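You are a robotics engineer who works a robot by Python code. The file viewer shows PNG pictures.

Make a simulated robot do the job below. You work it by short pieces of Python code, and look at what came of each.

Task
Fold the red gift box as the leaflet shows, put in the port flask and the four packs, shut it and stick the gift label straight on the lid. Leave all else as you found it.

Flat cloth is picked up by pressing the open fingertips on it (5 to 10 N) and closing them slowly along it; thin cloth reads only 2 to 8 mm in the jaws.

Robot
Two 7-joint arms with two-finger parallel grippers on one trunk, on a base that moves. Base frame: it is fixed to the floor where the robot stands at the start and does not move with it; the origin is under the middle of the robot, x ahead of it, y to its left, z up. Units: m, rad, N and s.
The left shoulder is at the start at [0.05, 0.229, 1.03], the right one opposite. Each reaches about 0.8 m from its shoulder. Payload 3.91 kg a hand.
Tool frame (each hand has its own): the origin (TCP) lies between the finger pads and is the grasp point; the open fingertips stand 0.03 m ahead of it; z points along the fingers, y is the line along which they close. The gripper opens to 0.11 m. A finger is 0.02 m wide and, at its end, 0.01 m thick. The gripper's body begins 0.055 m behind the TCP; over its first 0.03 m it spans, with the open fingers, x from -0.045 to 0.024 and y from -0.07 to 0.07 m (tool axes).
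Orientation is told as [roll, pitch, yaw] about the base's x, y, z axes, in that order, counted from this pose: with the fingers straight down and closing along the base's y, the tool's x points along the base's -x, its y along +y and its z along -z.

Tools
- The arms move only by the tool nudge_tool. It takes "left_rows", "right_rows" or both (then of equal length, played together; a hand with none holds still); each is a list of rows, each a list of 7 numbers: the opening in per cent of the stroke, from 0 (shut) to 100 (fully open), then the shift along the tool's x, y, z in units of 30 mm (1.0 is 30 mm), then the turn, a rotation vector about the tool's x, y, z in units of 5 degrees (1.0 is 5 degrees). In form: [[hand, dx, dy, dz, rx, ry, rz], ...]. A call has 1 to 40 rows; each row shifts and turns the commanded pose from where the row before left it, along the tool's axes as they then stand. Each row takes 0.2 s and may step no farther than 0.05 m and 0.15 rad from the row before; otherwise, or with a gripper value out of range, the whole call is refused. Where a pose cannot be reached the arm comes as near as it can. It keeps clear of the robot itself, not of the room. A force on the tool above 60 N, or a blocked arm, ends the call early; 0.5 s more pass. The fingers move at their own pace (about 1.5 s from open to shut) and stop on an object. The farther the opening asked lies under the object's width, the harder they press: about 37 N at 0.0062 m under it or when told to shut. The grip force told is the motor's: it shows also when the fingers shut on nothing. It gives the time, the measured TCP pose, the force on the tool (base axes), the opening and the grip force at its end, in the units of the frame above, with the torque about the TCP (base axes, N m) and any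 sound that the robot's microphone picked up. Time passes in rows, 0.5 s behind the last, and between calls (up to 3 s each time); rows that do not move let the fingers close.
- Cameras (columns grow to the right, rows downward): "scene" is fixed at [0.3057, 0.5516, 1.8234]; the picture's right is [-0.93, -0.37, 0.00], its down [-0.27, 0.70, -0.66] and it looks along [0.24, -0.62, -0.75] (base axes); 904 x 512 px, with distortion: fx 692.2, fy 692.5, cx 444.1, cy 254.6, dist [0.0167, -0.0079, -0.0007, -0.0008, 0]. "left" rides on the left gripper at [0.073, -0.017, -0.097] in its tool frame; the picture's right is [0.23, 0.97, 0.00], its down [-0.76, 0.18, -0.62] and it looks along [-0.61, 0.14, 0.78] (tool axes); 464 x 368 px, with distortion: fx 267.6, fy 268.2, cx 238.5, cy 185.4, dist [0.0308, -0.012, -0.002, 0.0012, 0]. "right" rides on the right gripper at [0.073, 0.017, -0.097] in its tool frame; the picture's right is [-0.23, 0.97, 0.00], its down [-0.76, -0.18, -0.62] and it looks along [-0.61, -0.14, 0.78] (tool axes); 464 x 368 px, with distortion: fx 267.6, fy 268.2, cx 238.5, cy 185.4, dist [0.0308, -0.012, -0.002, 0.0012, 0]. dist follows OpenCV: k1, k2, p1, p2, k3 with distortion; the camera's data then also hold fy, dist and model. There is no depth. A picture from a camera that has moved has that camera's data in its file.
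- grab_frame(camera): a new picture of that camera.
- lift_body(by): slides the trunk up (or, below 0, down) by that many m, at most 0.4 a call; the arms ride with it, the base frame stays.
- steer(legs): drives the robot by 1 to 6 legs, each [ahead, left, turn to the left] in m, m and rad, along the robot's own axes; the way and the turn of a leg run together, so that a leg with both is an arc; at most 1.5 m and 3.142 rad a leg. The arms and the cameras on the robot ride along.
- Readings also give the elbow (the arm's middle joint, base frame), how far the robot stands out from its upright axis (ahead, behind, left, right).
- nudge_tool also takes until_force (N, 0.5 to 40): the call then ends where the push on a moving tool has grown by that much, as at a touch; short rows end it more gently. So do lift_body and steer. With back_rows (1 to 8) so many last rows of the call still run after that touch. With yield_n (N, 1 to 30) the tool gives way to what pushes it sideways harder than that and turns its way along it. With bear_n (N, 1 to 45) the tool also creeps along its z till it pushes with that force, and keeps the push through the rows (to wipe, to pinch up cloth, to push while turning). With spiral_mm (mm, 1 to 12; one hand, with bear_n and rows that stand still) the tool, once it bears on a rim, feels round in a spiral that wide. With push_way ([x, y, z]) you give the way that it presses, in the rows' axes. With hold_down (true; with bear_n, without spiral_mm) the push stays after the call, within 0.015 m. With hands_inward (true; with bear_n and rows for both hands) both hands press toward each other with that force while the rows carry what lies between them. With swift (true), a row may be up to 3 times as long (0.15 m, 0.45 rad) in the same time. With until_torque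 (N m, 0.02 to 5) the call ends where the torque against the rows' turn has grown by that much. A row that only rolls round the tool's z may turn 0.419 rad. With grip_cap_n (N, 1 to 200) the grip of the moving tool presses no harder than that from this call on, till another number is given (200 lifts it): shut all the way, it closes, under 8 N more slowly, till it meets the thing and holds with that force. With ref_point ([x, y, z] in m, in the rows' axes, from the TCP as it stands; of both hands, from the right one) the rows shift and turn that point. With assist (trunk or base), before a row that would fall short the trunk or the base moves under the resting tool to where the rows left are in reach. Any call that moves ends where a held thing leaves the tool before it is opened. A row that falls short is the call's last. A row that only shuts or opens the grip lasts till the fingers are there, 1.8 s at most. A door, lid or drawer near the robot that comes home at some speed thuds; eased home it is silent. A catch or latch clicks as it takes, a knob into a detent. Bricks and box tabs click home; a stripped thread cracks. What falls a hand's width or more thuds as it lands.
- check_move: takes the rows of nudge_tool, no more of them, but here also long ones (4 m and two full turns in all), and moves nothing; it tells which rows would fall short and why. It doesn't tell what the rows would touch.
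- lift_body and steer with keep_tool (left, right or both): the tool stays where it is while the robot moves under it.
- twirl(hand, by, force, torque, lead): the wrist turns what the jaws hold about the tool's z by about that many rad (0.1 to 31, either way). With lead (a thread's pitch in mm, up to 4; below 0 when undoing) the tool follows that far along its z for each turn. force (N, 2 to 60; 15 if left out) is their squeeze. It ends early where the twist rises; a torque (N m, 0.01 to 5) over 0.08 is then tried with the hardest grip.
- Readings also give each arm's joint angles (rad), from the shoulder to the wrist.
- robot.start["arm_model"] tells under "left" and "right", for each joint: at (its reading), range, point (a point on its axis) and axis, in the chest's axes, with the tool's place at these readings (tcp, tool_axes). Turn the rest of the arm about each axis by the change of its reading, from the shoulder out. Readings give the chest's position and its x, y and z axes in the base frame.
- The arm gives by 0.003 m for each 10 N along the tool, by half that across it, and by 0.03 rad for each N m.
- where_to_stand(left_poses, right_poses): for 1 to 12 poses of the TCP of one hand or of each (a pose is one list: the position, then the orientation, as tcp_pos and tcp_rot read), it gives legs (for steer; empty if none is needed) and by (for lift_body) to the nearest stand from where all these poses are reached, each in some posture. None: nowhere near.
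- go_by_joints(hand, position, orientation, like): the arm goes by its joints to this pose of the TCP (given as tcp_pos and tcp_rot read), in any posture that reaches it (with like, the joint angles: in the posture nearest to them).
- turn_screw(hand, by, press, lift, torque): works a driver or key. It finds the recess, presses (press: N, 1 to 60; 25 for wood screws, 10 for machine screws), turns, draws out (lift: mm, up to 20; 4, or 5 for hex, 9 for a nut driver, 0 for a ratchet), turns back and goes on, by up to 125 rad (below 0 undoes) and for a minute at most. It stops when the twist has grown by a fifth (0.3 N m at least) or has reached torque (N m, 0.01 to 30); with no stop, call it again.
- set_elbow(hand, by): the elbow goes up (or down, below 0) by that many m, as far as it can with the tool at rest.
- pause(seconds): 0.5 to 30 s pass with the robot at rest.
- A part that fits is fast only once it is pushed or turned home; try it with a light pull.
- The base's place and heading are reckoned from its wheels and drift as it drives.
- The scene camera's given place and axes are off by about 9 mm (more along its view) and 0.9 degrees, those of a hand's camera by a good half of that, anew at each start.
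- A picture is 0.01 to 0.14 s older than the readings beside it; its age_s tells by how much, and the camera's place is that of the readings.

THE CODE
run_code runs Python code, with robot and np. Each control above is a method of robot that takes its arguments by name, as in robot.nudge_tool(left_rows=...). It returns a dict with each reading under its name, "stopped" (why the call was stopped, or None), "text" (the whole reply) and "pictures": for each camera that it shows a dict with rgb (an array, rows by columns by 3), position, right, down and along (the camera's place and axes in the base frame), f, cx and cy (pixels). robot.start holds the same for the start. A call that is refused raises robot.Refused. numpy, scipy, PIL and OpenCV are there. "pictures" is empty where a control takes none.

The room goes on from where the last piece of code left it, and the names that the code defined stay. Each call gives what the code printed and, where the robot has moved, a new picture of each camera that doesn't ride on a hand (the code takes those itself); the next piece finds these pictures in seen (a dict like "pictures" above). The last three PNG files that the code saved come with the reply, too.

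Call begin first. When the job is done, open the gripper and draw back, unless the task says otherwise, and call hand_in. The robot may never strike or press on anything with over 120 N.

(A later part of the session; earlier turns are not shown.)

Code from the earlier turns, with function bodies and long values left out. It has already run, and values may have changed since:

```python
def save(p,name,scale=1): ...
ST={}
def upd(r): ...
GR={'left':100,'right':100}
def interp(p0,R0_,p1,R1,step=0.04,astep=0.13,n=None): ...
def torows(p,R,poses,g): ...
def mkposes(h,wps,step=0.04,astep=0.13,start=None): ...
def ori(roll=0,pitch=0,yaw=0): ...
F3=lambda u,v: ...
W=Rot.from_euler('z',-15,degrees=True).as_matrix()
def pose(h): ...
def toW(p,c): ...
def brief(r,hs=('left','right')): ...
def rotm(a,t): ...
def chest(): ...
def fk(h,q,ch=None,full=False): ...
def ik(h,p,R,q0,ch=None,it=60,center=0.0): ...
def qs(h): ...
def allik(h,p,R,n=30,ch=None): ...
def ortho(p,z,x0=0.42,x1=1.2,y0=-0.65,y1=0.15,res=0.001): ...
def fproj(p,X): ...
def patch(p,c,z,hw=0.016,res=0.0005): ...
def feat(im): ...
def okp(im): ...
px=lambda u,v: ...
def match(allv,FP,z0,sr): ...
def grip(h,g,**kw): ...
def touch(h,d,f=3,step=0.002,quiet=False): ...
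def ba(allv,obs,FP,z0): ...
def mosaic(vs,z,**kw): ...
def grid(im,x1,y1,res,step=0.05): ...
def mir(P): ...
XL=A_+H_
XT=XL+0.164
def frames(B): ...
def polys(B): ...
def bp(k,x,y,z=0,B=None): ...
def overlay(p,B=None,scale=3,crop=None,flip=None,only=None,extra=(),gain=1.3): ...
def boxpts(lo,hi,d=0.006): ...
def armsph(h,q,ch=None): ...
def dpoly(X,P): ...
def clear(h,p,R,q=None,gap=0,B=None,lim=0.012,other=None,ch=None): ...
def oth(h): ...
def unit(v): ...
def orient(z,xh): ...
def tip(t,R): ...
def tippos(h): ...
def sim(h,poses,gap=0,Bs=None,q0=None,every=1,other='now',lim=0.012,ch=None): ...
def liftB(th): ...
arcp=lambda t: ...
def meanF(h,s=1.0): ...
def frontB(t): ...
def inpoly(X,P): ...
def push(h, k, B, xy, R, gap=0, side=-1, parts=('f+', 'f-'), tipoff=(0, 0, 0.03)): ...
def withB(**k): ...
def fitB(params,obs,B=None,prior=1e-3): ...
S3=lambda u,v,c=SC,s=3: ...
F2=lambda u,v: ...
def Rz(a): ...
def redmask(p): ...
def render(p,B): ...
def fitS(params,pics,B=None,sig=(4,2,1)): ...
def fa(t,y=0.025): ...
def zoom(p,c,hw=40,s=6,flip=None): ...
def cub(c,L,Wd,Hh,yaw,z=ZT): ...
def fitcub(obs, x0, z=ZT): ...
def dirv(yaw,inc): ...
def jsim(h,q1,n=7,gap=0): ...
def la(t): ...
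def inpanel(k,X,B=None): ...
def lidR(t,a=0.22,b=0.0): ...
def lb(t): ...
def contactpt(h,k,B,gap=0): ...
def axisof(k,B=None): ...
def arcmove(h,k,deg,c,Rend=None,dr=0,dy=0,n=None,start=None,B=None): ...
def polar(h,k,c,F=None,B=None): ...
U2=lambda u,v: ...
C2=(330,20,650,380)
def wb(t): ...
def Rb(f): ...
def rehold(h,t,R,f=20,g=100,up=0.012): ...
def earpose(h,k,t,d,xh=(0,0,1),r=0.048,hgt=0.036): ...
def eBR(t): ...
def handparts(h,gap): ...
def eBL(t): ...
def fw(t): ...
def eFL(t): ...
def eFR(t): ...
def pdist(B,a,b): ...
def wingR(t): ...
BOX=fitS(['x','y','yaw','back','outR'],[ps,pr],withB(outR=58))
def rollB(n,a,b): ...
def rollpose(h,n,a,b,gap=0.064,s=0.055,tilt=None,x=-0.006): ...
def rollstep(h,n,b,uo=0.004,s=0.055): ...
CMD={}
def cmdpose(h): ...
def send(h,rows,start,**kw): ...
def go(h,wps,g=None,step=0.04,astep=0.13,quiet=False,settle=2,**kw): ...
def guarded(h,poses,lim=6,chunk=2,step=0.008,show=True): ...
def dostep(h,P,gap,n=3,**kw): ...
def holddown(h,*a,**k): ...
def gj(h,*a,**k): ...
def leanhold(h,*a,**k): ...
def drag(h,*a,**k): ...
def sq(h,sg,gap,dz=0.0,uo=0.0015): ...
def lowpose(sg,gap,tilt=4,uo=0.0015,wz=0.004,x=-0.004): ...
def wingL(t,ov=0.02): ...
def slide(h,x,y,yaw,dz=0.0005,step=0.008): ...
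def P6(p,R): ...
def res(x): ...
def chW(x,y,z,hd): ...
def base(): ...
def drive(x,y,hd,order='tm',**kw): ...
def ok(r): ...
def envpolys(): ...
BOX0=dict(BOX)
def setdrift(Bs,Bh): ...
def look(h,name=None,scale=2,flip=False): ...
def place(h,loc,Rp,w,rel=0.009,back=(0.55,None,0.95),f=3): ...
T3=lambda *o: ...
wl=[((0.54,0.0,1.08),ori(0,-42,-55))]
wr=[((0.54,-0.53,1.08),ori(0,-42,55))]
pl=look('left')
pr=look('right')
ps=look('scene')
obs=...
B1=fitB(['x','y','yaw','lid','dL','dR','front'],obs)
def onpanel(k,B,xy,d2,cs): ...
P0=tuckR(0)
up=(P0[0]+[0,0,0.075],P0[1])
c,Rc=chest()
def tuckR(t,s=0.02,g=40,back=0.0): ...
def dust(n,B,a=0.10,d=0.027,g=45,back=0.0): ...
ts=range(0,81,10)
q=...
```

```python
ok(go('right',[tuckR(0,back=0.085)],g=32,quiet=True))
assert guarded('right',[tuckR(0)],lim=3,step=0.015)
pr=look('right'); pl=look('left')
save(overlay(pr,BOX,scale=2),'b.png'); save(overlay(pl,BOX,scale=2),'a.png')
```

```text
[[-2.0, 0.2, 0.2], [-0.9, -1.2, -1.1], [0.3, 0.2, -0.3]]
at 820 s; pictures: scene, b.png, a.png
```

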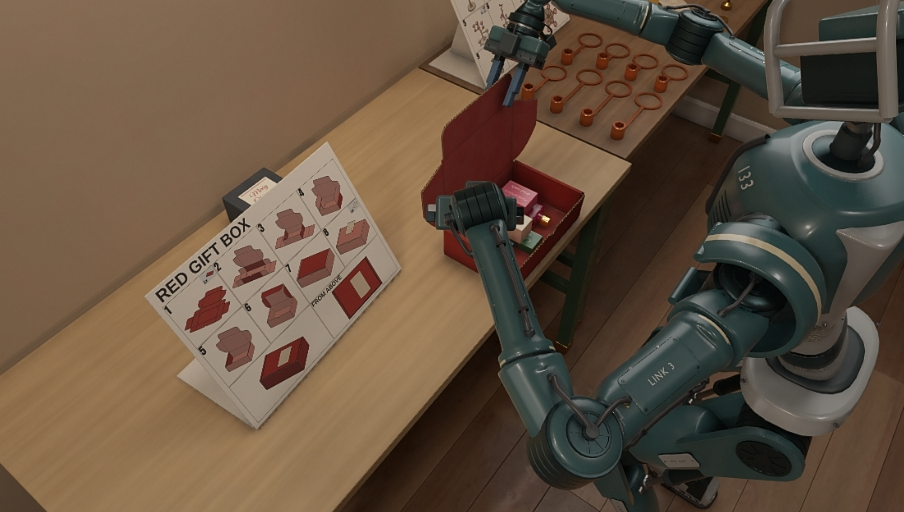

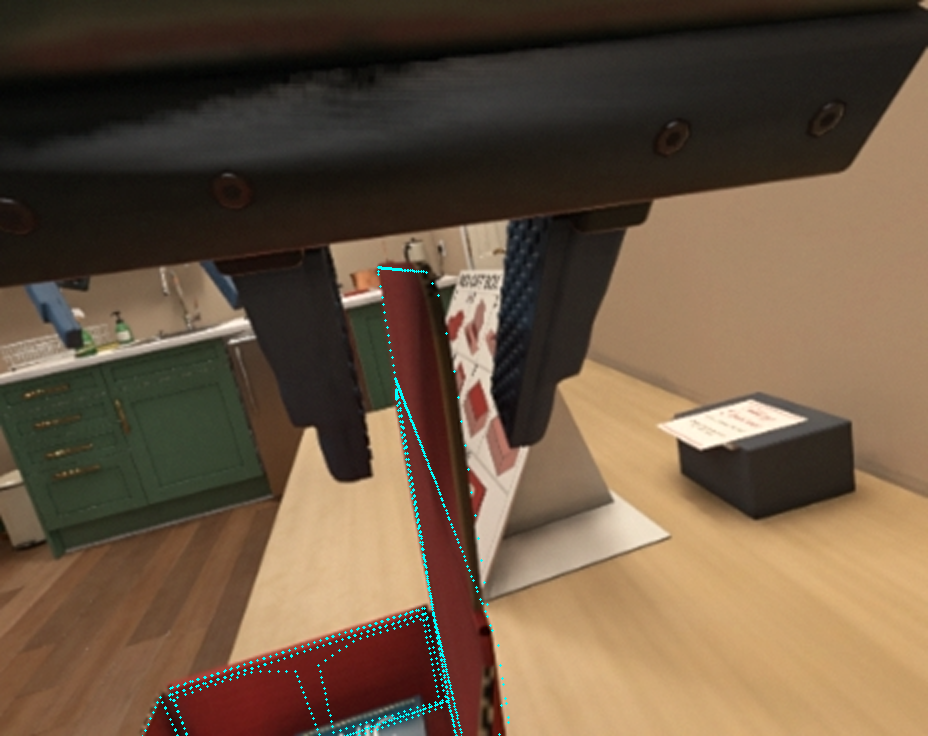

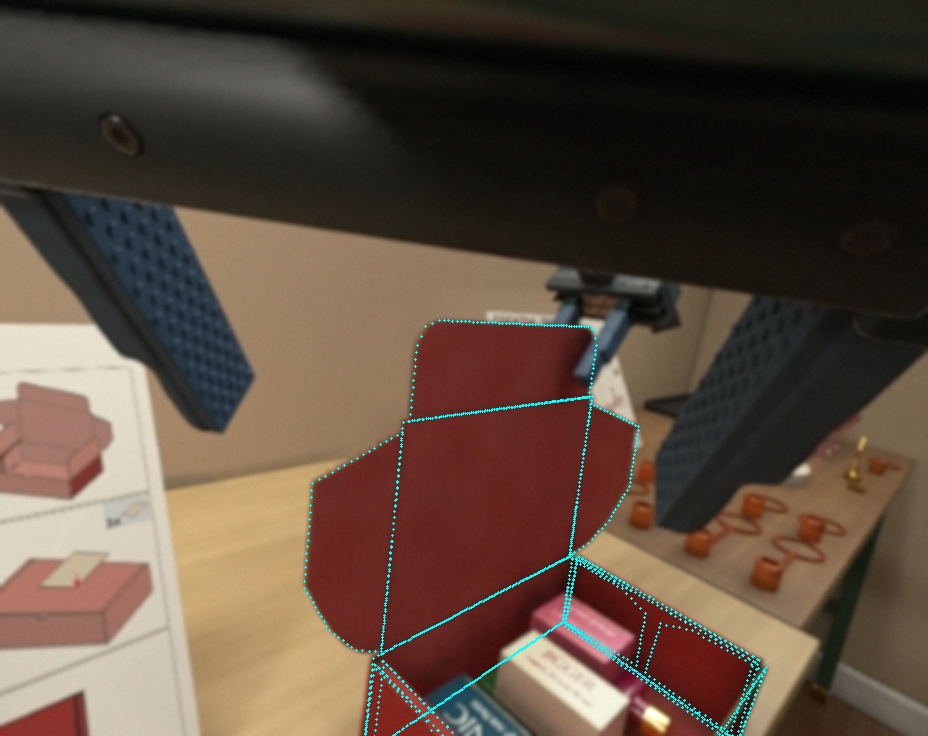

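```python
r=grip('right',0,grip_cap_n=20); brief(r,['right'])
okk=guarded('right',[tuckR(t) for t in range(5,41,5)],lim=8,chunk=2)
brief(upd(robot.pause(seconds=0.5)),['right'])
B1=withB(tuck=40); pl=look('left'); save(overlay(pl,B1,scale=2),'a.png')
if okk:
    okk=guarded('right',[tuckR(t) for t in range(45,81,5)],lim=8,chunk=2)
    brief(upd(robot.pause(seconds=0.5)),['right'])
    B1=withB(tuck=80); pl=look('left'); save(overlay(pl,B1,scale=2),'b.png')
```

```text
t=821 stop=None
 r p=[ 0.7112 -0.3437  1.0408] z=[-0.05  0.65 -0.76] y=[-1.    0.    0.07] F=[-0.1  0.3 -0.7] T=[-0.01  0.06 -0.14] gap=0.0024 gf=33.7 q=[ 1.5  0.3 -1.2  0.8  2.  -1.5 -1. ]
   stops so far: 1
[[-1.7, -0.2, 0.2], [-1.1, -0.7, 0.2], [-0.1, 0.8, -0.5], [-0.5, -0.3, 0.2]]
t=826 stop=None
 r p=[ 0.6813 -0.3437  1.0361] z=[ 0.44  0.64 -0.62] y=[-0.82 -0.   -0.58] F=[-0.6  0.2  0.1] T=[0.   0.42 0.11] gap=0.0027 gf=19.4 q=[ 1.4  0.7 -1.3  1.6  1.6 -0.8 -0.9]
   stops so far: 1
[[-1.5, -0.1, -0.3], [-1.1, -0.8, 0.2], [0.0, -1.2, 0.0], [0.4, -0.3, -0.5]]
t=830 stop=None
 r p=[ 0.6672 -0.3426  1.0098] z=[ 0.74  0.64 -0.19] y=[-0.25  0.   -0.97] F=[ 0.2 -0.8 -0.5] T=[-0.07  0.35  0.16] gap=0.0027 gf=19.5 q=[ 1.   0.8 -1.2  1.9  0.5 -0.4 -0.6]
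   stops so far: 1
at 830 s; pictures: scene, a.png, b.png
```

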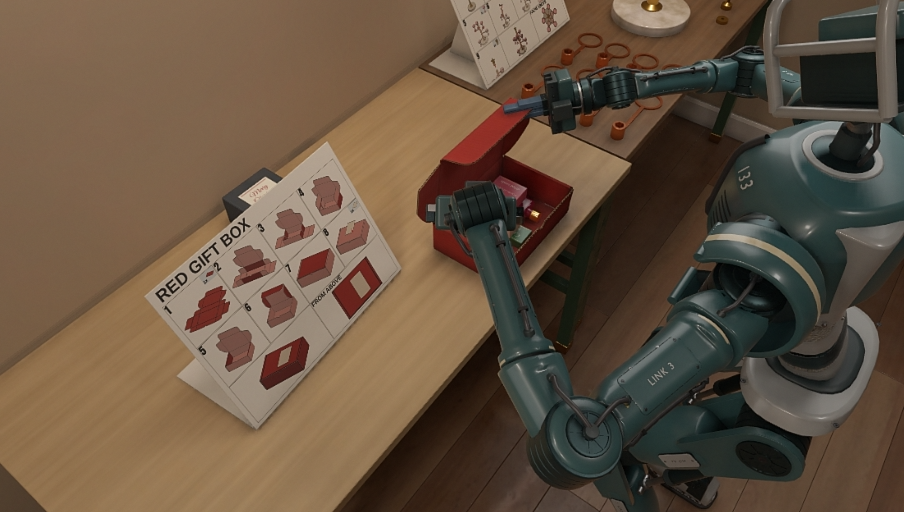

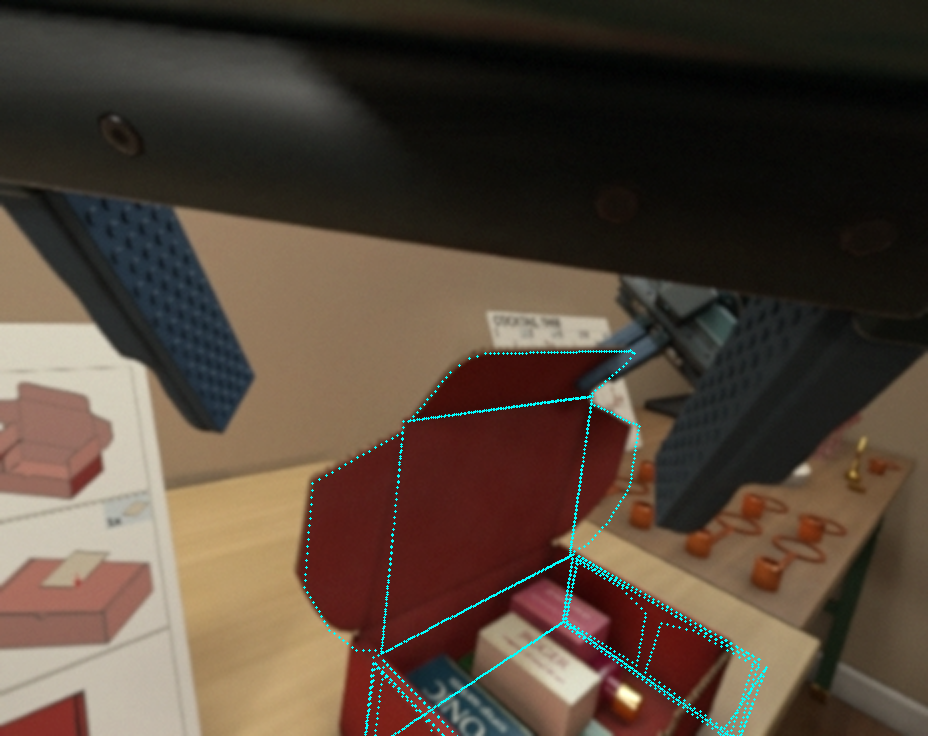

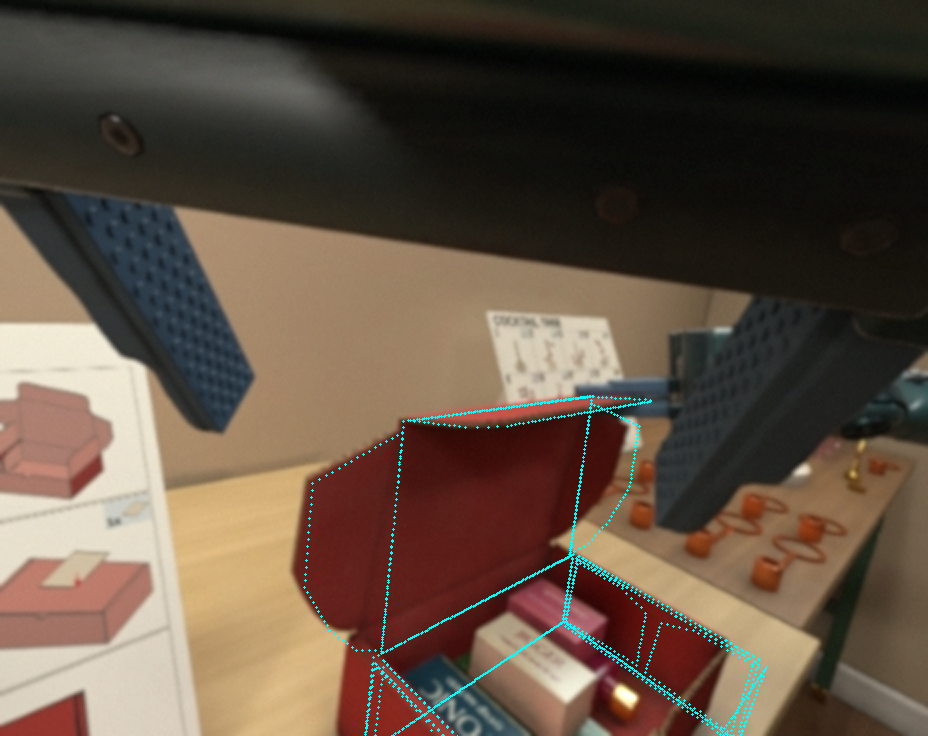

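```python
log=[]
for t in (72,64,56,48,42):
    go('right',[tuckR(t)],quiet=True,astep=0.07); r=upd(robot.pause(seconds=0.5))
    log.append((t,np.round(W.T@np.array(r['right_torque']),2).tolist(),np.round(W.T@np.array(r['right_mean force']),1).tolist()))
    if abs((W.T@np.array(r['right_torque']))[1])<0.06: break
print(log); tlast=t
r=grip('right',36,grip_cap_n=200); brief(r,['right'])
pl=look('left'); pr=look('right'); ps=look('scene')
B1=withB(tuck=44,x=0.637); save(overlay(pl,B1,scale=3),'a.png'); save(overlay(ps,B1,scale=3,crop=C2),'c.png'); save(overlay(pr,B1,scale=2),'b.png')
```

```text
[(72, [0.01, 0.21, 0.1], [0.0, -0.4, 0.1]), (64, [-0.0, 0.16, 0.04], [-0.0, -0.7, 0.0]), (56, [0.02, 0.17, -0.04], [0.9, -0.6, 0.1]), (48, [0.05, 0.03, -0.08], [0.8, -0.7, 0.2])]
t=838 stop=None
 r p=[ 0.6772 -0.3433  1.0311] z=[ 0.54  0.64 -0.55] y=[-0.72  0.01 -0.7 ] F=[ 0.2 -0.4  1. ] T=[ 0.01 -0.01  0.  ] gap=0.0395 gf=0.1 q=[ 1.4  0.8 -1.4  1.7  1.4 -0.7 -0.9]
   stops so far: 1
at 838 s; pictures: scene, a.png, c.png, b.png
```

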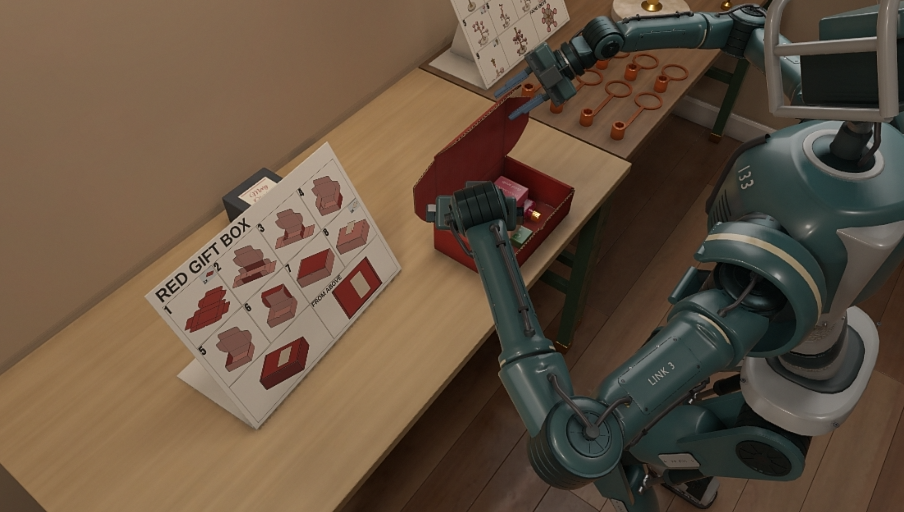

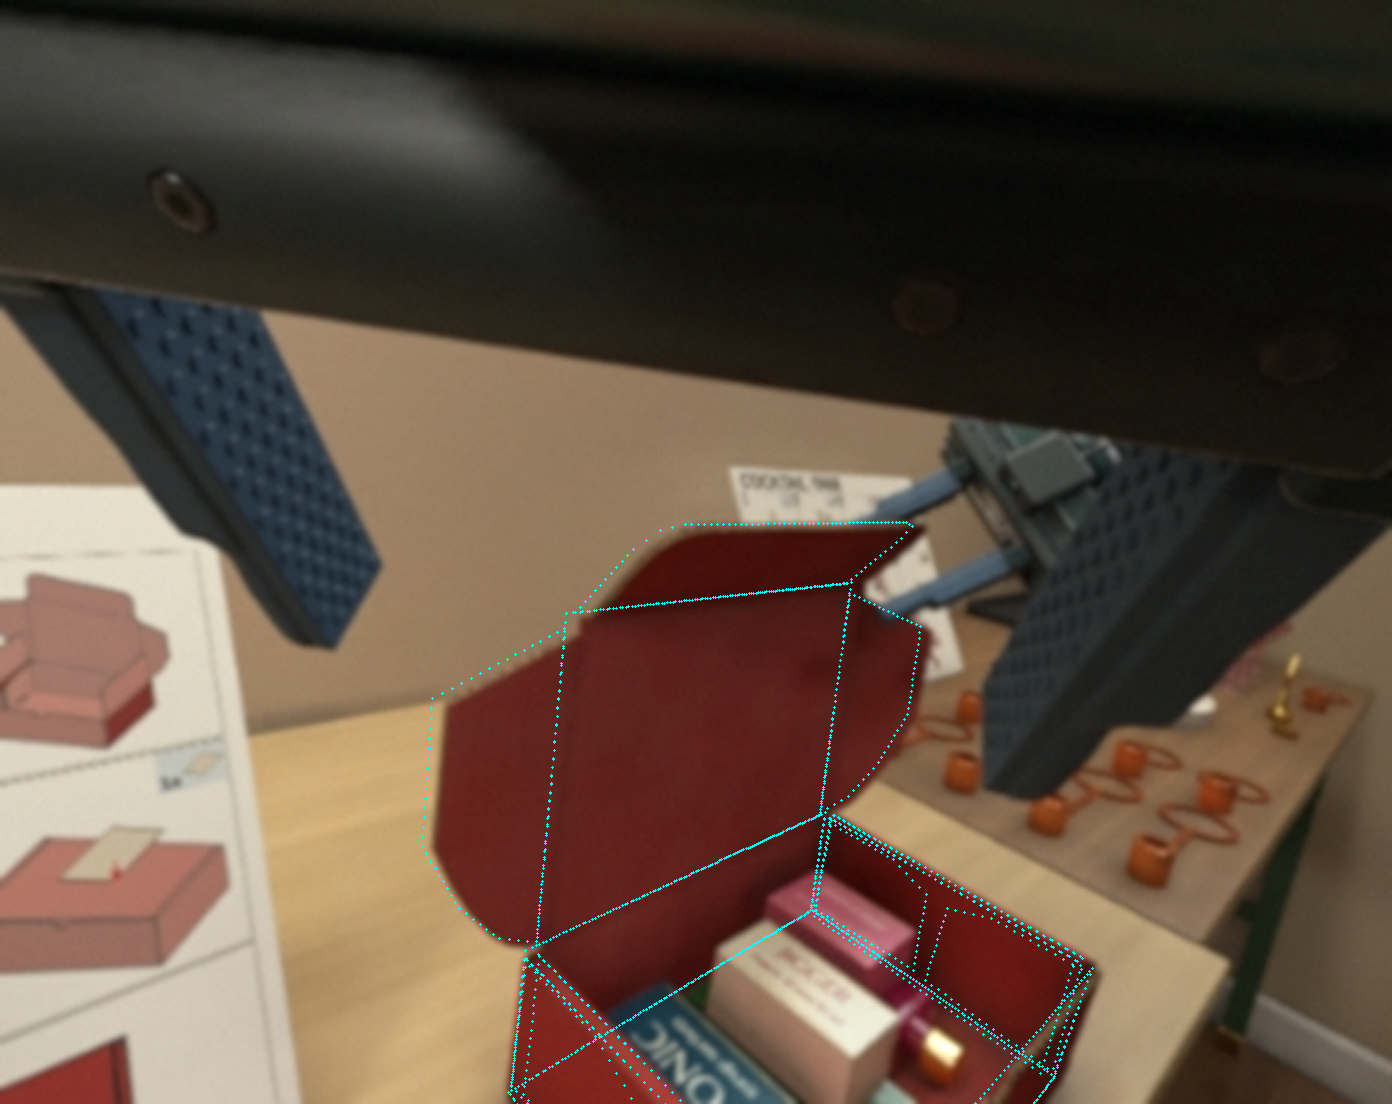

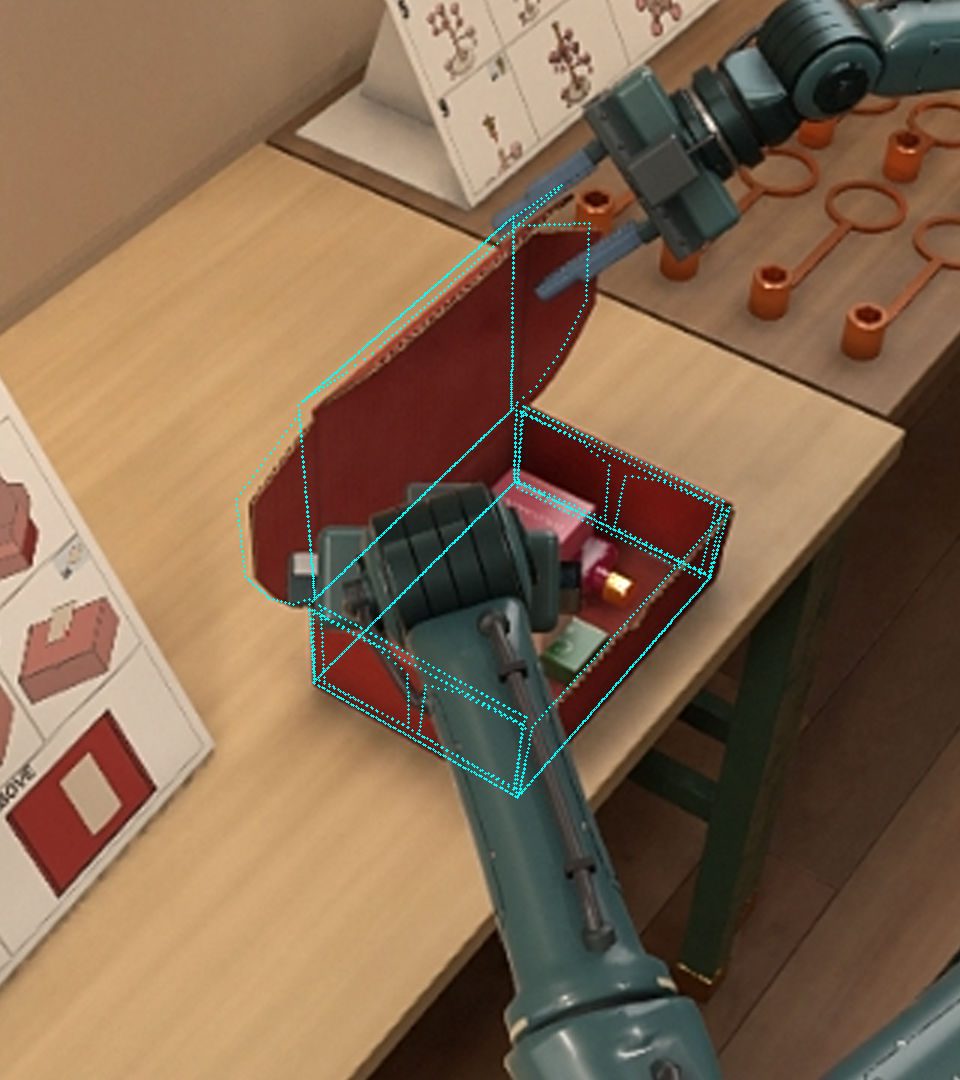

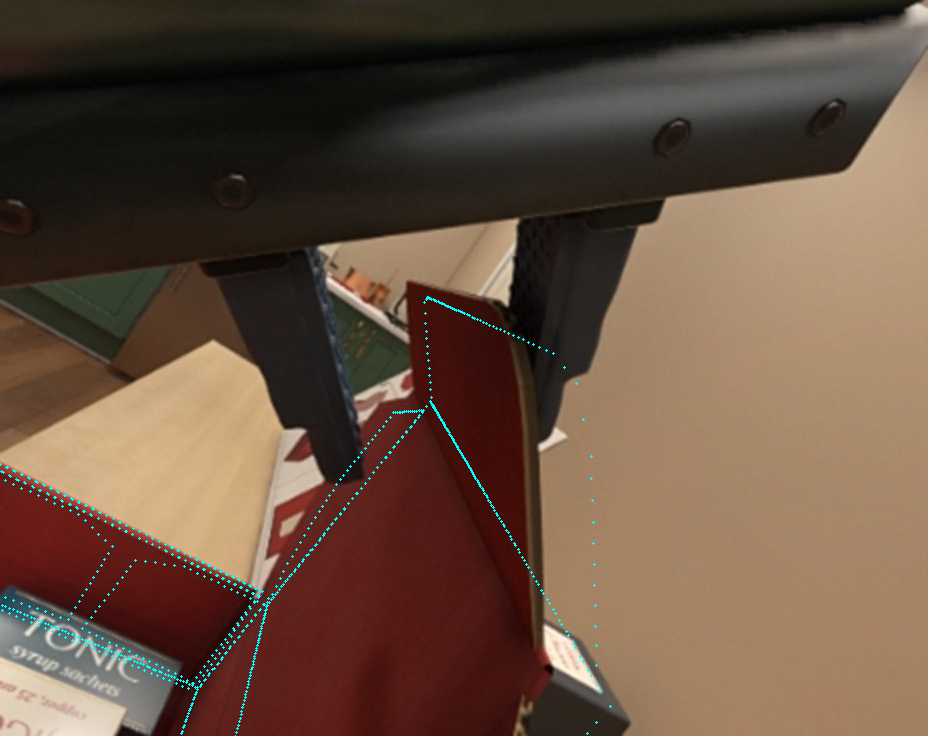

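```python
r=grip('right',55); p,R=cmdpose('right')
assert guarded('right',[(p-0.09*R[:,2]+[0.01,0,0.005],R)],lim=3,step=0.015)
ok(go('right',[((0.57,-0.53,1.08),ori(0,-42,55))],g=100,quiet=True))
r=drive(0.125,-0.265,-0.58,'m')
pl=look('left'); pr=look('right'); ps=look('scene')
B1=withB(tuck=47,x=0.637); save(overlay(pl,B1,scale=3),'a.png'); save(overlay(pr,B1,scale=3),'b.png')
```

```text
[[-0.2, -0.6, 0.0], [1.0, -0.8, 0.1], [-0.4, 0.3, -0.3]]
[ 0.123 -0.261 -0.928] None []
at 845 s; pictures: scene, a.png, b.png
```

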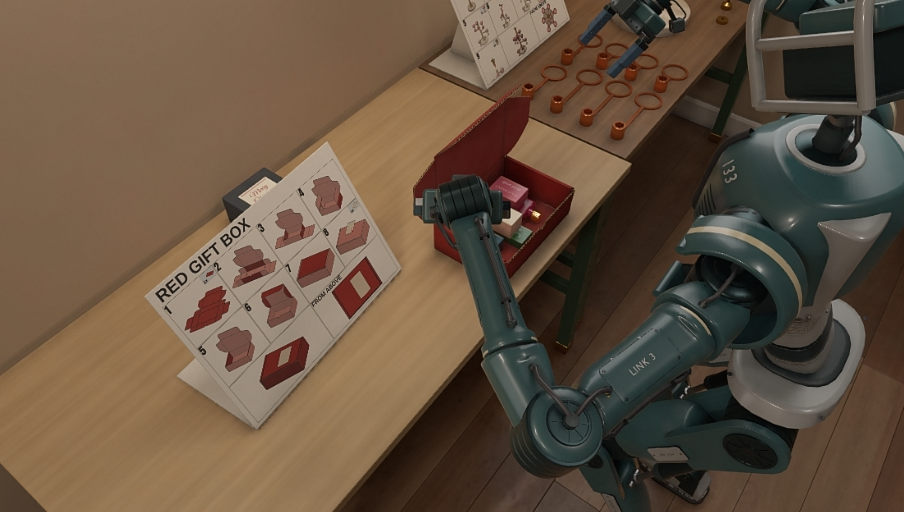

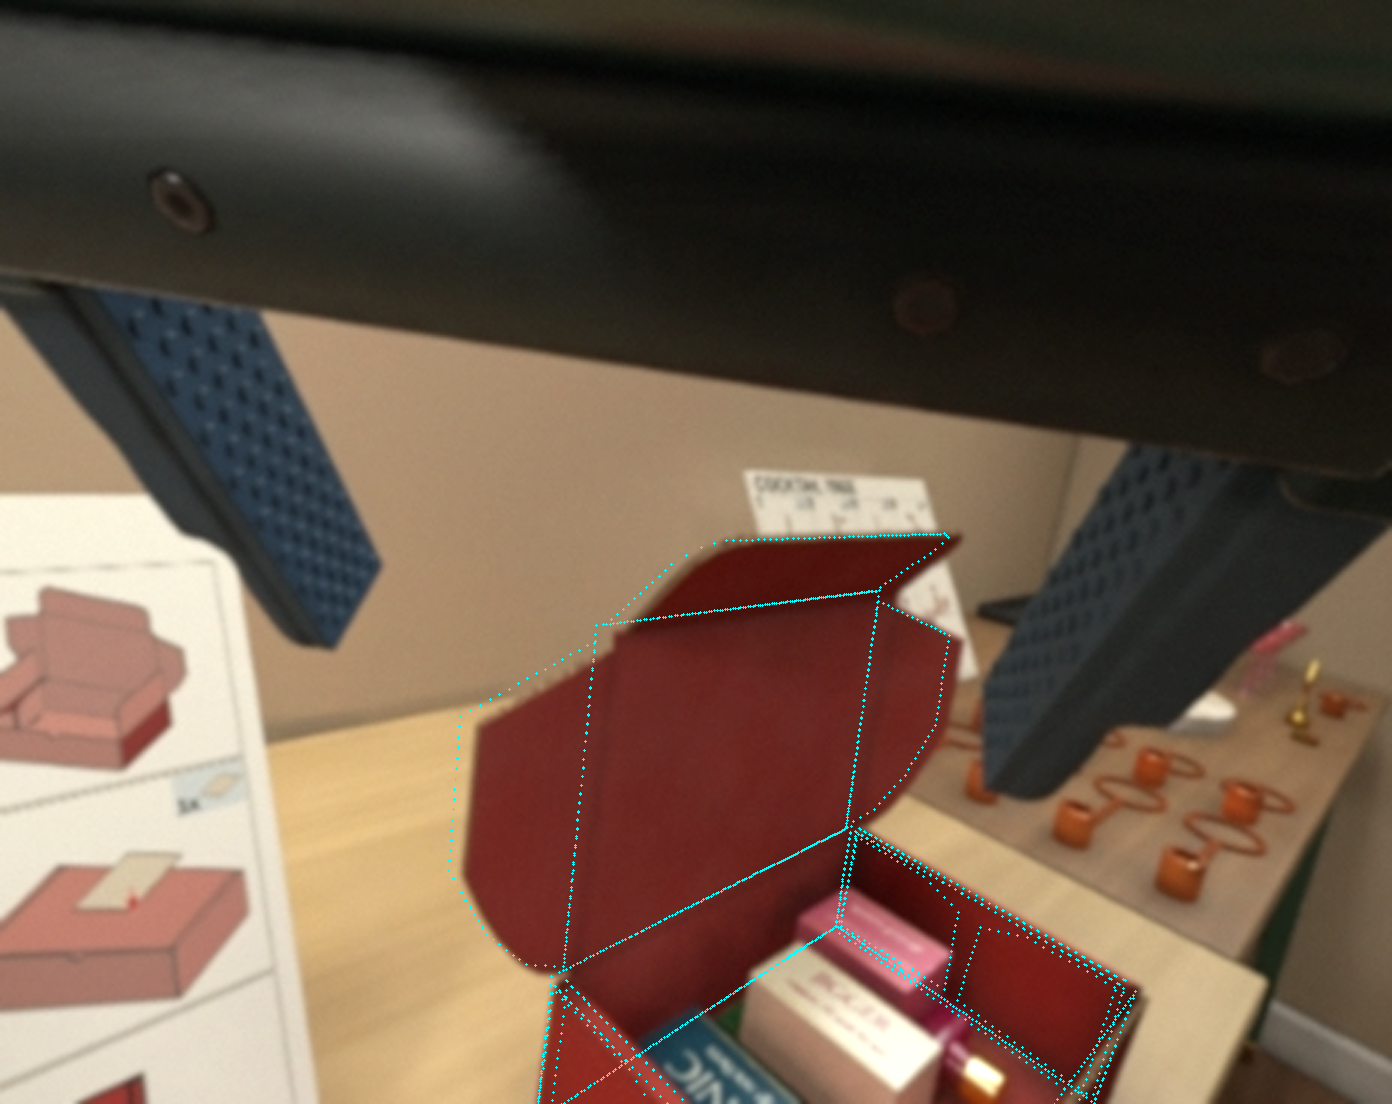

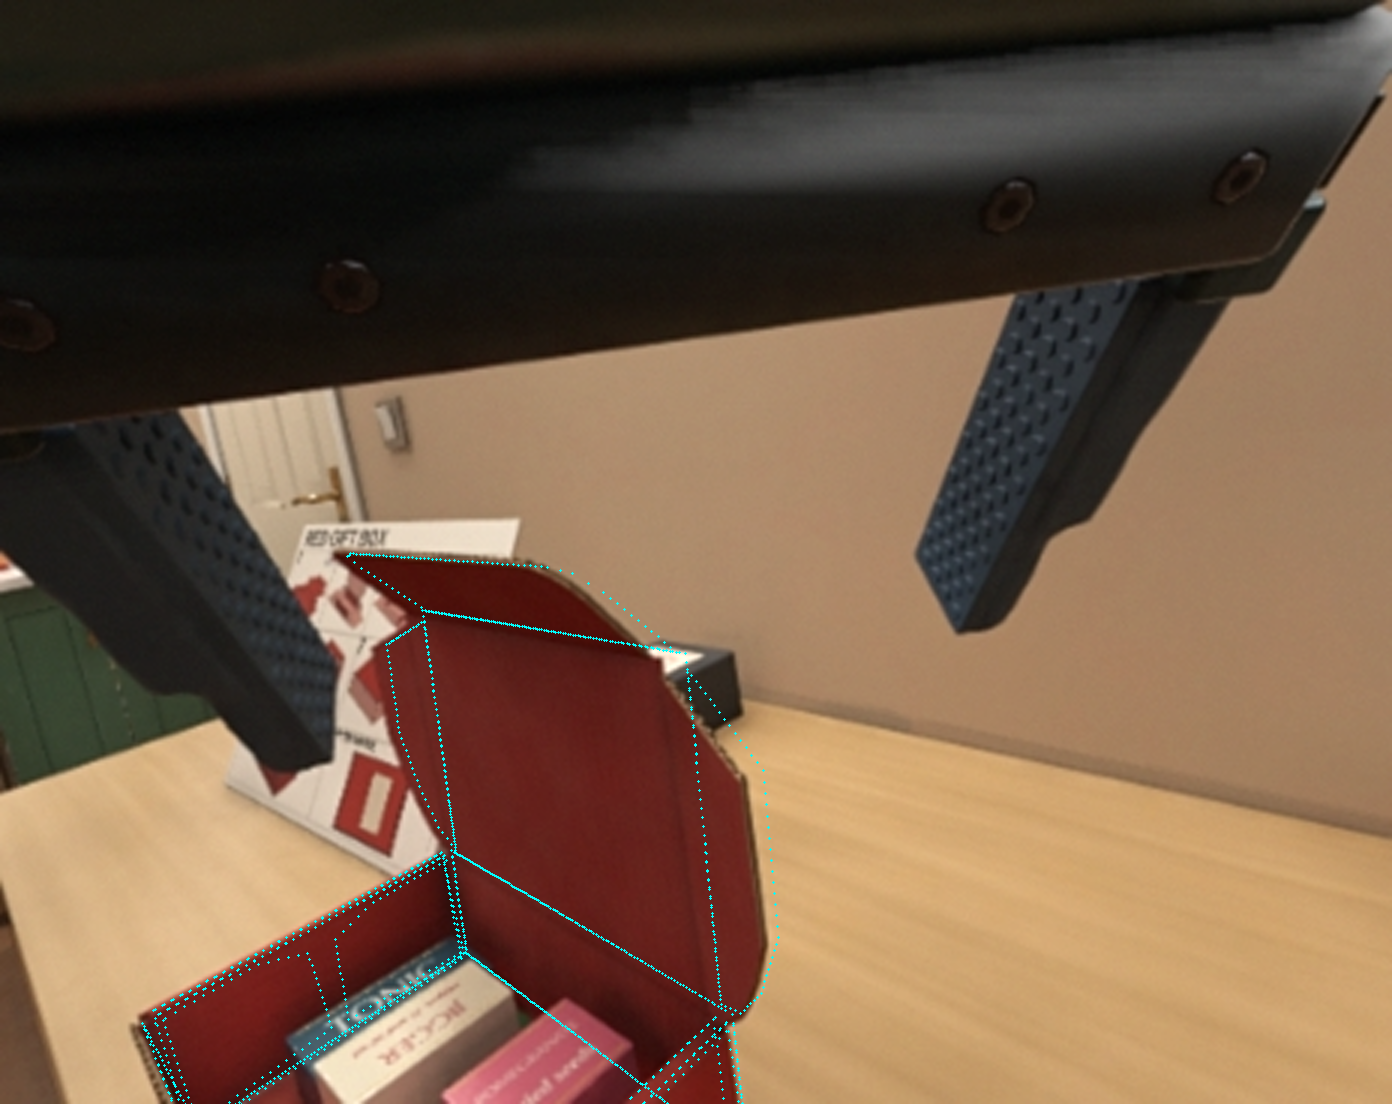

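```python
obs=[(pl,'lid',(0.3225,0.1185),F3(615,633)),(pl,'lid',(0.3225,-0.1185),F3(895,595)),(pl,'dL',(0.2925,0.182),F3(477,727)),(pl,'dL',(0.2285,0.182),F3(463,874)),(pl,'dR',(0.2925,-0.182),F3(962,641)),(pl,'front',(-0.1575,-0.126),F3(1146,996)),(pl,'back',(0.1585,0.126),F3(554,976)),(pl,'tuck',(0.3875,-0.104),F3(961,537)),
 (pr,'lid',(0.3225,-0.1185),F3(661,659)),(pr,'dR',(0.2925,-0.182),F3(745,780)),(pr,'dR',(0.2285,-0.182),F3(766,940)),(pr,'dL',(0.2925,0.182),F3(379,646)),(pr,'front',(-0.1575,0.126),F3(131,1027)),(pr,'back',(0.1585,-0.126),F3(728,1024)),(pr,'tuck',(0.3875,0.104),F3(335,553))]
B1=fitB(['x','y','yaw','back','lid','dL','dR','front','tuck'],obs,B1)
BOX.update(B1); BOX0=None
save(overlay(pl,BOX,scale=2),'a.png'); save(overlay(pr,BOX,scale=2),'b.png')
for h,n in (('right','R'),('left','L')):
    print(h); B0=dict(BOX); k='d'+n
    q=sim(h,mkposes(h,[dust(n,B0,back=0.08),dust(n,B0)]),gap=0.03,every=2,Bs=[B0]*40,other=None,lim=0.04)
    Bs=[{**B0,k:t} for t in np.linspace(BOX[k],96,4)]+[{**B0,'dL':96,'dR':96,'lid':b,'back':89} for b in (20,40,45,50)]
    q=sim(h,[dust(n,B) for B in Bs],gap=0.002,Bs=Bs,q0=q,other=None,lim=0.018); print(q)
```

```text
{'x': 0.6358, 'y': -0.263, 'yaw': -0.6, 'back': 88.8, 'lid': -0.2, 'dL': -0.0, 'dR': 22.4, 'front': 83.9, 'tuck': 41.6} res [ 1.   0.6  0.1  0.3  0.7  1.   1.4 -1.4 -0.4  0.1 -0.1 -0.4 -0.3 -1.3 -0.6  1.1 -2.6 -0.6 -0.5 -1.6 -0.4 -3.8  1.8 -0.7 -0.5 -0.1 -0.3  0.8  0.5
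 -0. ]
right
0 [ 0.614 -0.518  1.063]  j4 0.69 {}
2 [ 0.661 -0.492  1.03 ]  j6 0.88 {}
4 [ 0.695 -0.453  0.985]  j6 0.92 {'f+:dR': 15, 'f-:dR': 15}
5 [ 0.705 -0.427  0.957]  j6 0.97 {'f+:lid': 25, 'f+:dR': 15, 'f-:lid': 25, 'f-:dR': 15, 'body:dR': 36}
0 [ 0.705 -0.427  0.957]  j6 0.96 {'f+:dR': 1, 'f-:dR': 1}
1 [ 0.688 -0.415  0.957]  j4 0.77 {'f+:dR': 1, 'f-:dR': 1}
2 [ 0.678 -0.397  0.957]  j4 0.62 {'f+:dR': 1, 'f-:dR': 1}
3 [ 0.676 -0.377  0.957]  j6 0.50 {'f+:dR': 1, 'f-:dR': 1}
4 [ 0.636 -0.376  0.934]  j4 0.43 {'f+:dR': 1, 'f-:dR': 1}
5 [ 0.607 -0.376  0.899]  j6 0.40 {'f+:dR': 1, 'f-:dR': 1}
6 [ 0.602 -0.376  0.889]  j6 0.42 {'f+:dR': 1, 'f-:dR': 1}
7 [ 0.597 -0.376  0.878]  j6 0.43 {'f+:dR': 1, 'f-:dR': 1, 'body:front': 16, 'body:outR': 17, 'body:spR': 17, 'body:inR': 17, 'cam:table': 15}
[ 0.8298  0.5746 -1.6871  1.9308 -0.8529 -1.5727  1.8738]
left
0 [ 0.596 -0.008  1.066]  j4 0.64 {}
2 [ 0.662 -0.024  1.04 ]  j6 0.73 {}
4 [ 0.729 -0.041  1.013]  j6 0.46 {'f+:dL': 34, 'f-:dL': 34}
6 [ 0.727 -0.097  0.956]  j6 0.60 {'f+:lid': 25, 'f+:dL': 15, 'f-:lid': 25, 'f-:dL': 15, 'body:dL': 36}
0 [ 0.727 -0.097  0.956]  j6 0.59 {'f+:dL': 1, 'f-:dL': 1}
1 [ 0.701 -0.104  0.957]  j4 0.95 {'f+:dL': 1, 'f-:dL': 1}
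2 [ 0.683 -0.124  0.957]  j4 0.63 {'f+:dL': 1, 'f-:dL': 1}
3 [ 0.678 -0.15   0.957]  j6 0.52 {'f+:dL': 1, 'f-:dL': 1}
4 [ 0.638 -0.15   0.934]  j4 0.41 {'f+:dL': 1, 'f-:dL': 1}
5 [ 0.609 -0.149  0.899]  j6 0.42 {'f+:dL': 1, 'f-:dL': 1}
6 [ 0.604 -0.149  0.889]  j6 0.43 {'f+:dL': 1, 'f-:dL': 1}
7 [ 0.6   -0.149  0.878]  j6 0.44 {'f+:dL': 1, 'f-:dL': 1, 'body:front': 16, 'body:outL': 16, 'body:spL': 17, 'body:inL': 17, 'cam:table': 14}
[ 0.8251  0.6128 -1.684   1.9497 -0.8588 -1.5656  1.8847]
at 845 s; pictures: a.png, b.png
```

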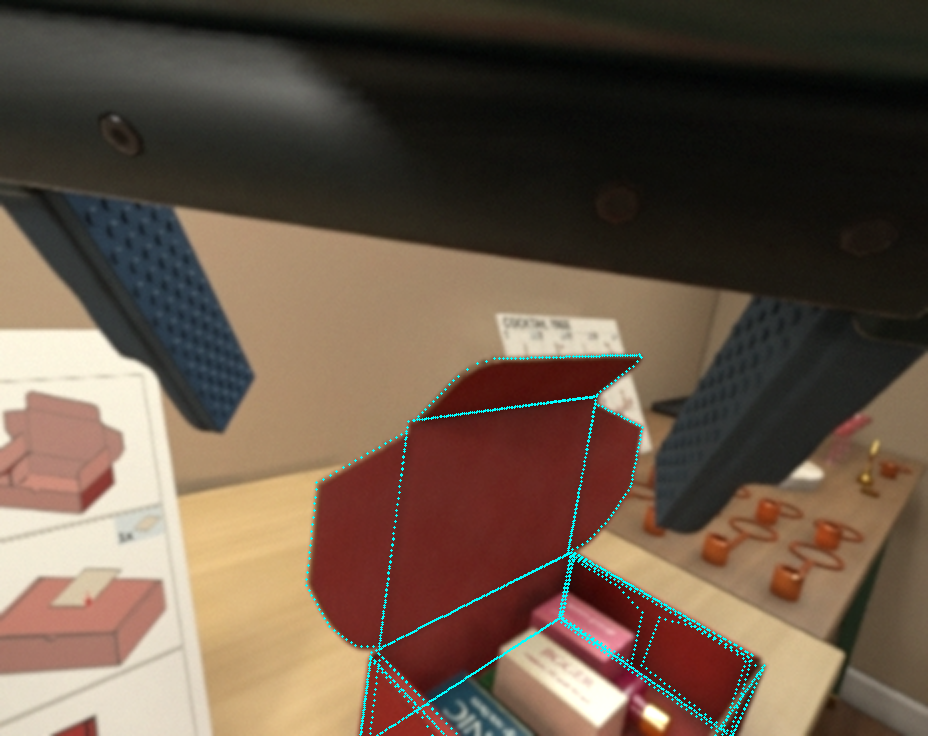

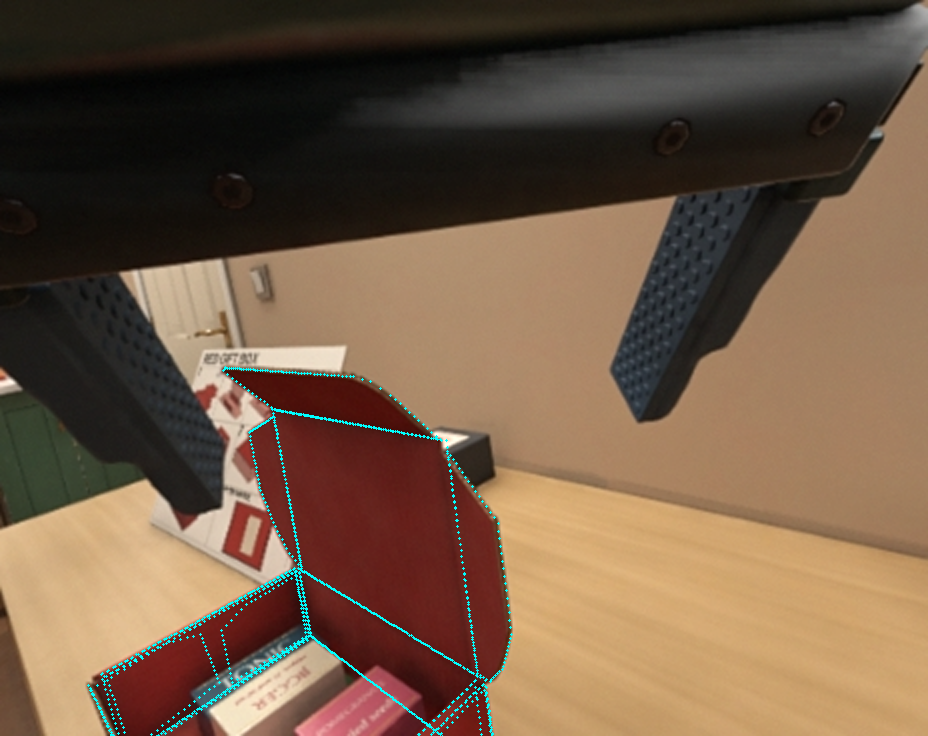

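```python
for h,n in (('right','R'),('left','L')):
    ok(go(h,[dust(n,BOX,back=0.08)],g=30,quiet=True))
    assert guarded(h,[dust(n,BOX)],lim=3,step=0.015)
pl=look('left'); pr=look('right')
save(overlay(pl,BOX,scale=2),'a.png'); save(overlay(pr,BOX,scale=2),'b.png')
def go2(PL,PR,n=2,settle=2,**kw):
    st={h:cmdpose(h) for h in('left','right')}; rows={}
    for h,P in(('left',PL),('right',PR)):
        P=P or st[h]; rows[h]=torows(*st[h],interp(*st[h],*P,n=n),GR[h])+[[GR[h],0,0,0,0,0,0]]*settle
    r=upd(robot.nudge_tool(left_rows=rows['left'],right_rows=rows['right'],**kw))
    for h,P in(('left',PL),('right',PR)):
        if r['stopped'] or 'out of reach' in r['text']: CMD.pop(h,None)
        else: CMD[h]=P or st[h]
    return r
def mF(h): return W.T@np.array(ST.get(h+'_mean force',ST[h+'_force']))
def tq(h): return W.T@np.array(ST[h+'_torque'])
```

```text
[[0.0, -0.1, -0.3], [0.3, 0.2, -0.6], [-0.6, -0.2, 0.0]]
[[0.9, 0.1, 0.4], [0.3, -0.2, 0.2], [-0.6, 0.0, -0.2]]
at 854 s; pictures: scene, a.png, b.png
```

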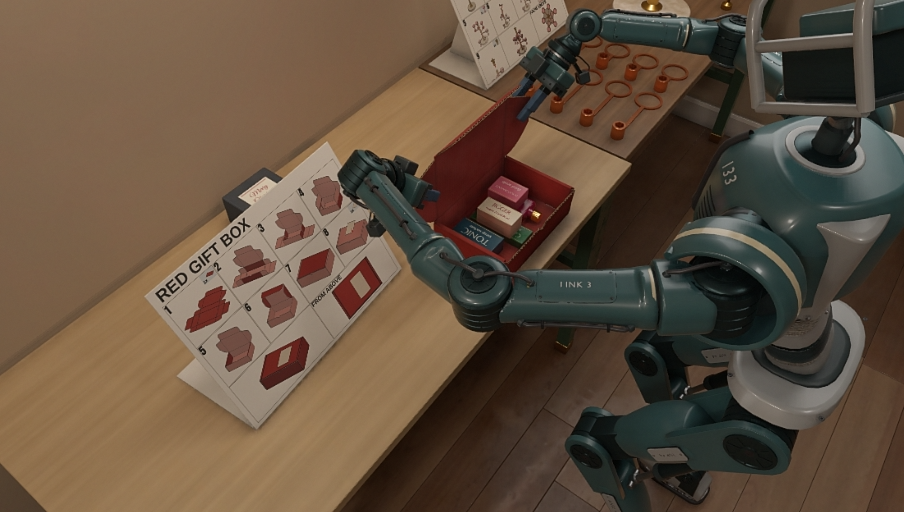

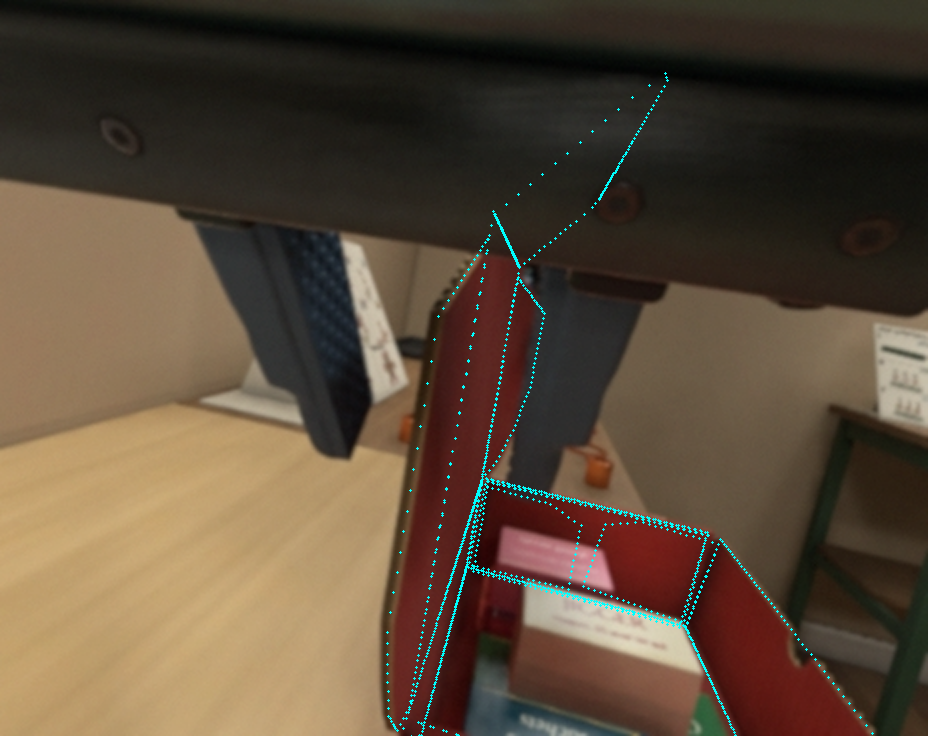

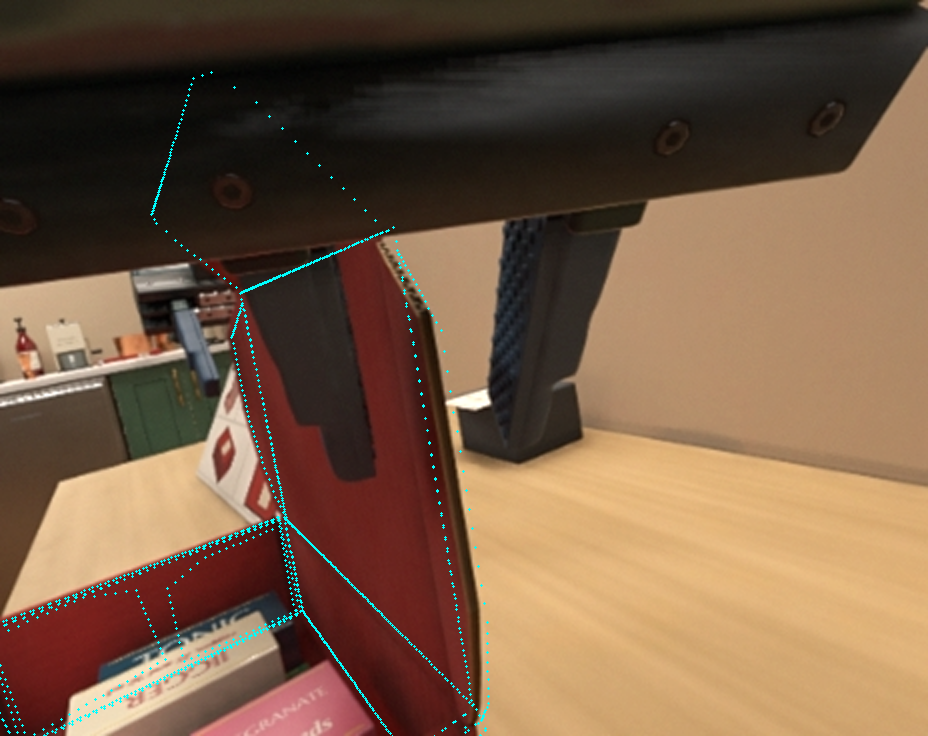

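```python
GR['left']=GR['right']=0
r=upd(robot.nudge_tool(left_rows=[[0]*7],right_rows=[[0]*7],grip_cap_n=15)); brief(r)
OFF={'left':np.zeros(3),'right':np.zeros(3)}
def step2(B,n=2,bias=np.zeros(3),lim=14):
    P={h:dust(n_,B) for h,n_ in(('left','L'),('right','R'))}
    r=go2(*[(P[h][0]+OFF[h],P[h][1]) for h in('left','right')],n=n,settle=3)
    s='L%.0f R%.0f b%.0f '%(B['dL'],B['dR'],B['lid']); big=False
    for h in('left','right'):
        F=mF(h); e=F-bias; d=np.sign(e)*np.clip(np.abs(e)-1.5,0,None)/6000
        OFF[h]+=d; big|=np.linalg.norm(F)>lim
        s+=' | %s F=%s T=%s off=%s'%(h[0],np.round(F,1),np.round(tq(h),2),np.round(OFF[h]*1000,1))
    print(s,[l for l in r['text'].split('\n') if 'heard' in l or 'reach' in l],r['stopped'] or '')
    return not(big or r['stopped'] or 'out of reach' in r['text'])
L0,R0=BOX['dL'],BOX['dR']
for f in np.linspace(0,0.5,7):
    Bc=withB(dL=L0+(95-L0)*f,dR=R0+(95-R0)*f)
    if not step2(Bc): break
ps=look('scene'); save(overlay(ps,Bc,scale=3,crop=C2),'c.png')
pl=look('left'); pr=look('right'); save(np.concatenate([overlay(pl,Bc,scale=2),overlay(pr,Bc,scale=2)],1),'a.png')
```

```text
t=856 stop=None
 l p=[ 0.7271 -0.0969  0.9546] z=[-0.03 -0.71 -0.71] y=[ 1.   -0.01 -0.03] F=[-0.2 -0.6  0.2] T=[0.   0.07 0.  ] gap=0.0025 gf=15.1 q=[ 1.4  0.6 -1.4  1.   2.2 -1.4 -1.3]
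 r p=[ 0.7046 -0.4244  0.9572] z=[ 0.25  0.65 -0.72] y=[-0.92  0.39  0.03] F=[-1.5  1.7  0.8] T=[0.22 0.1  0.04] gap=0.0025 gf=15.6 q=[ 1.3  0.8 -1.3  1.4  1.9 -1.  -0.7]
   stops so far: 1
Traceback (most recent call last):
  File "code163", line 8, in go2
    st={h:cmdpose(h) for h in('left','right')}; rows={}
          ~~~~~~~^^^
  File "code82", line 6, in cmdpose
    p,R=pose(h); q,Q=CMD[h]
        ~~~~^^^
  File "code10", line 3, in pose
    def pose(h): return W.T@np.array(ST[h+'_tcp_pos']),W.T@rpy2R(ST[h+'_tcp_rot'])
                                                           ~~~~~^^^^^^^^^^^^^^^^^^
  File "code2", line 5, in rpy2R
    def rpy2R(r): return Rot.from_euler('xyz',r).as_matrix()@R0
                         ~~~~~~~~~~~~~~~~~~~~~~~~~~~~~~~~~~~^~~
ValueError: matmul: Input operand 1 does not have enough dimensions (has 0, gufunc core with signature (n?,k),(k,m?)->(n?,m?) requires 1)
at 856 s; pictures: scene
```

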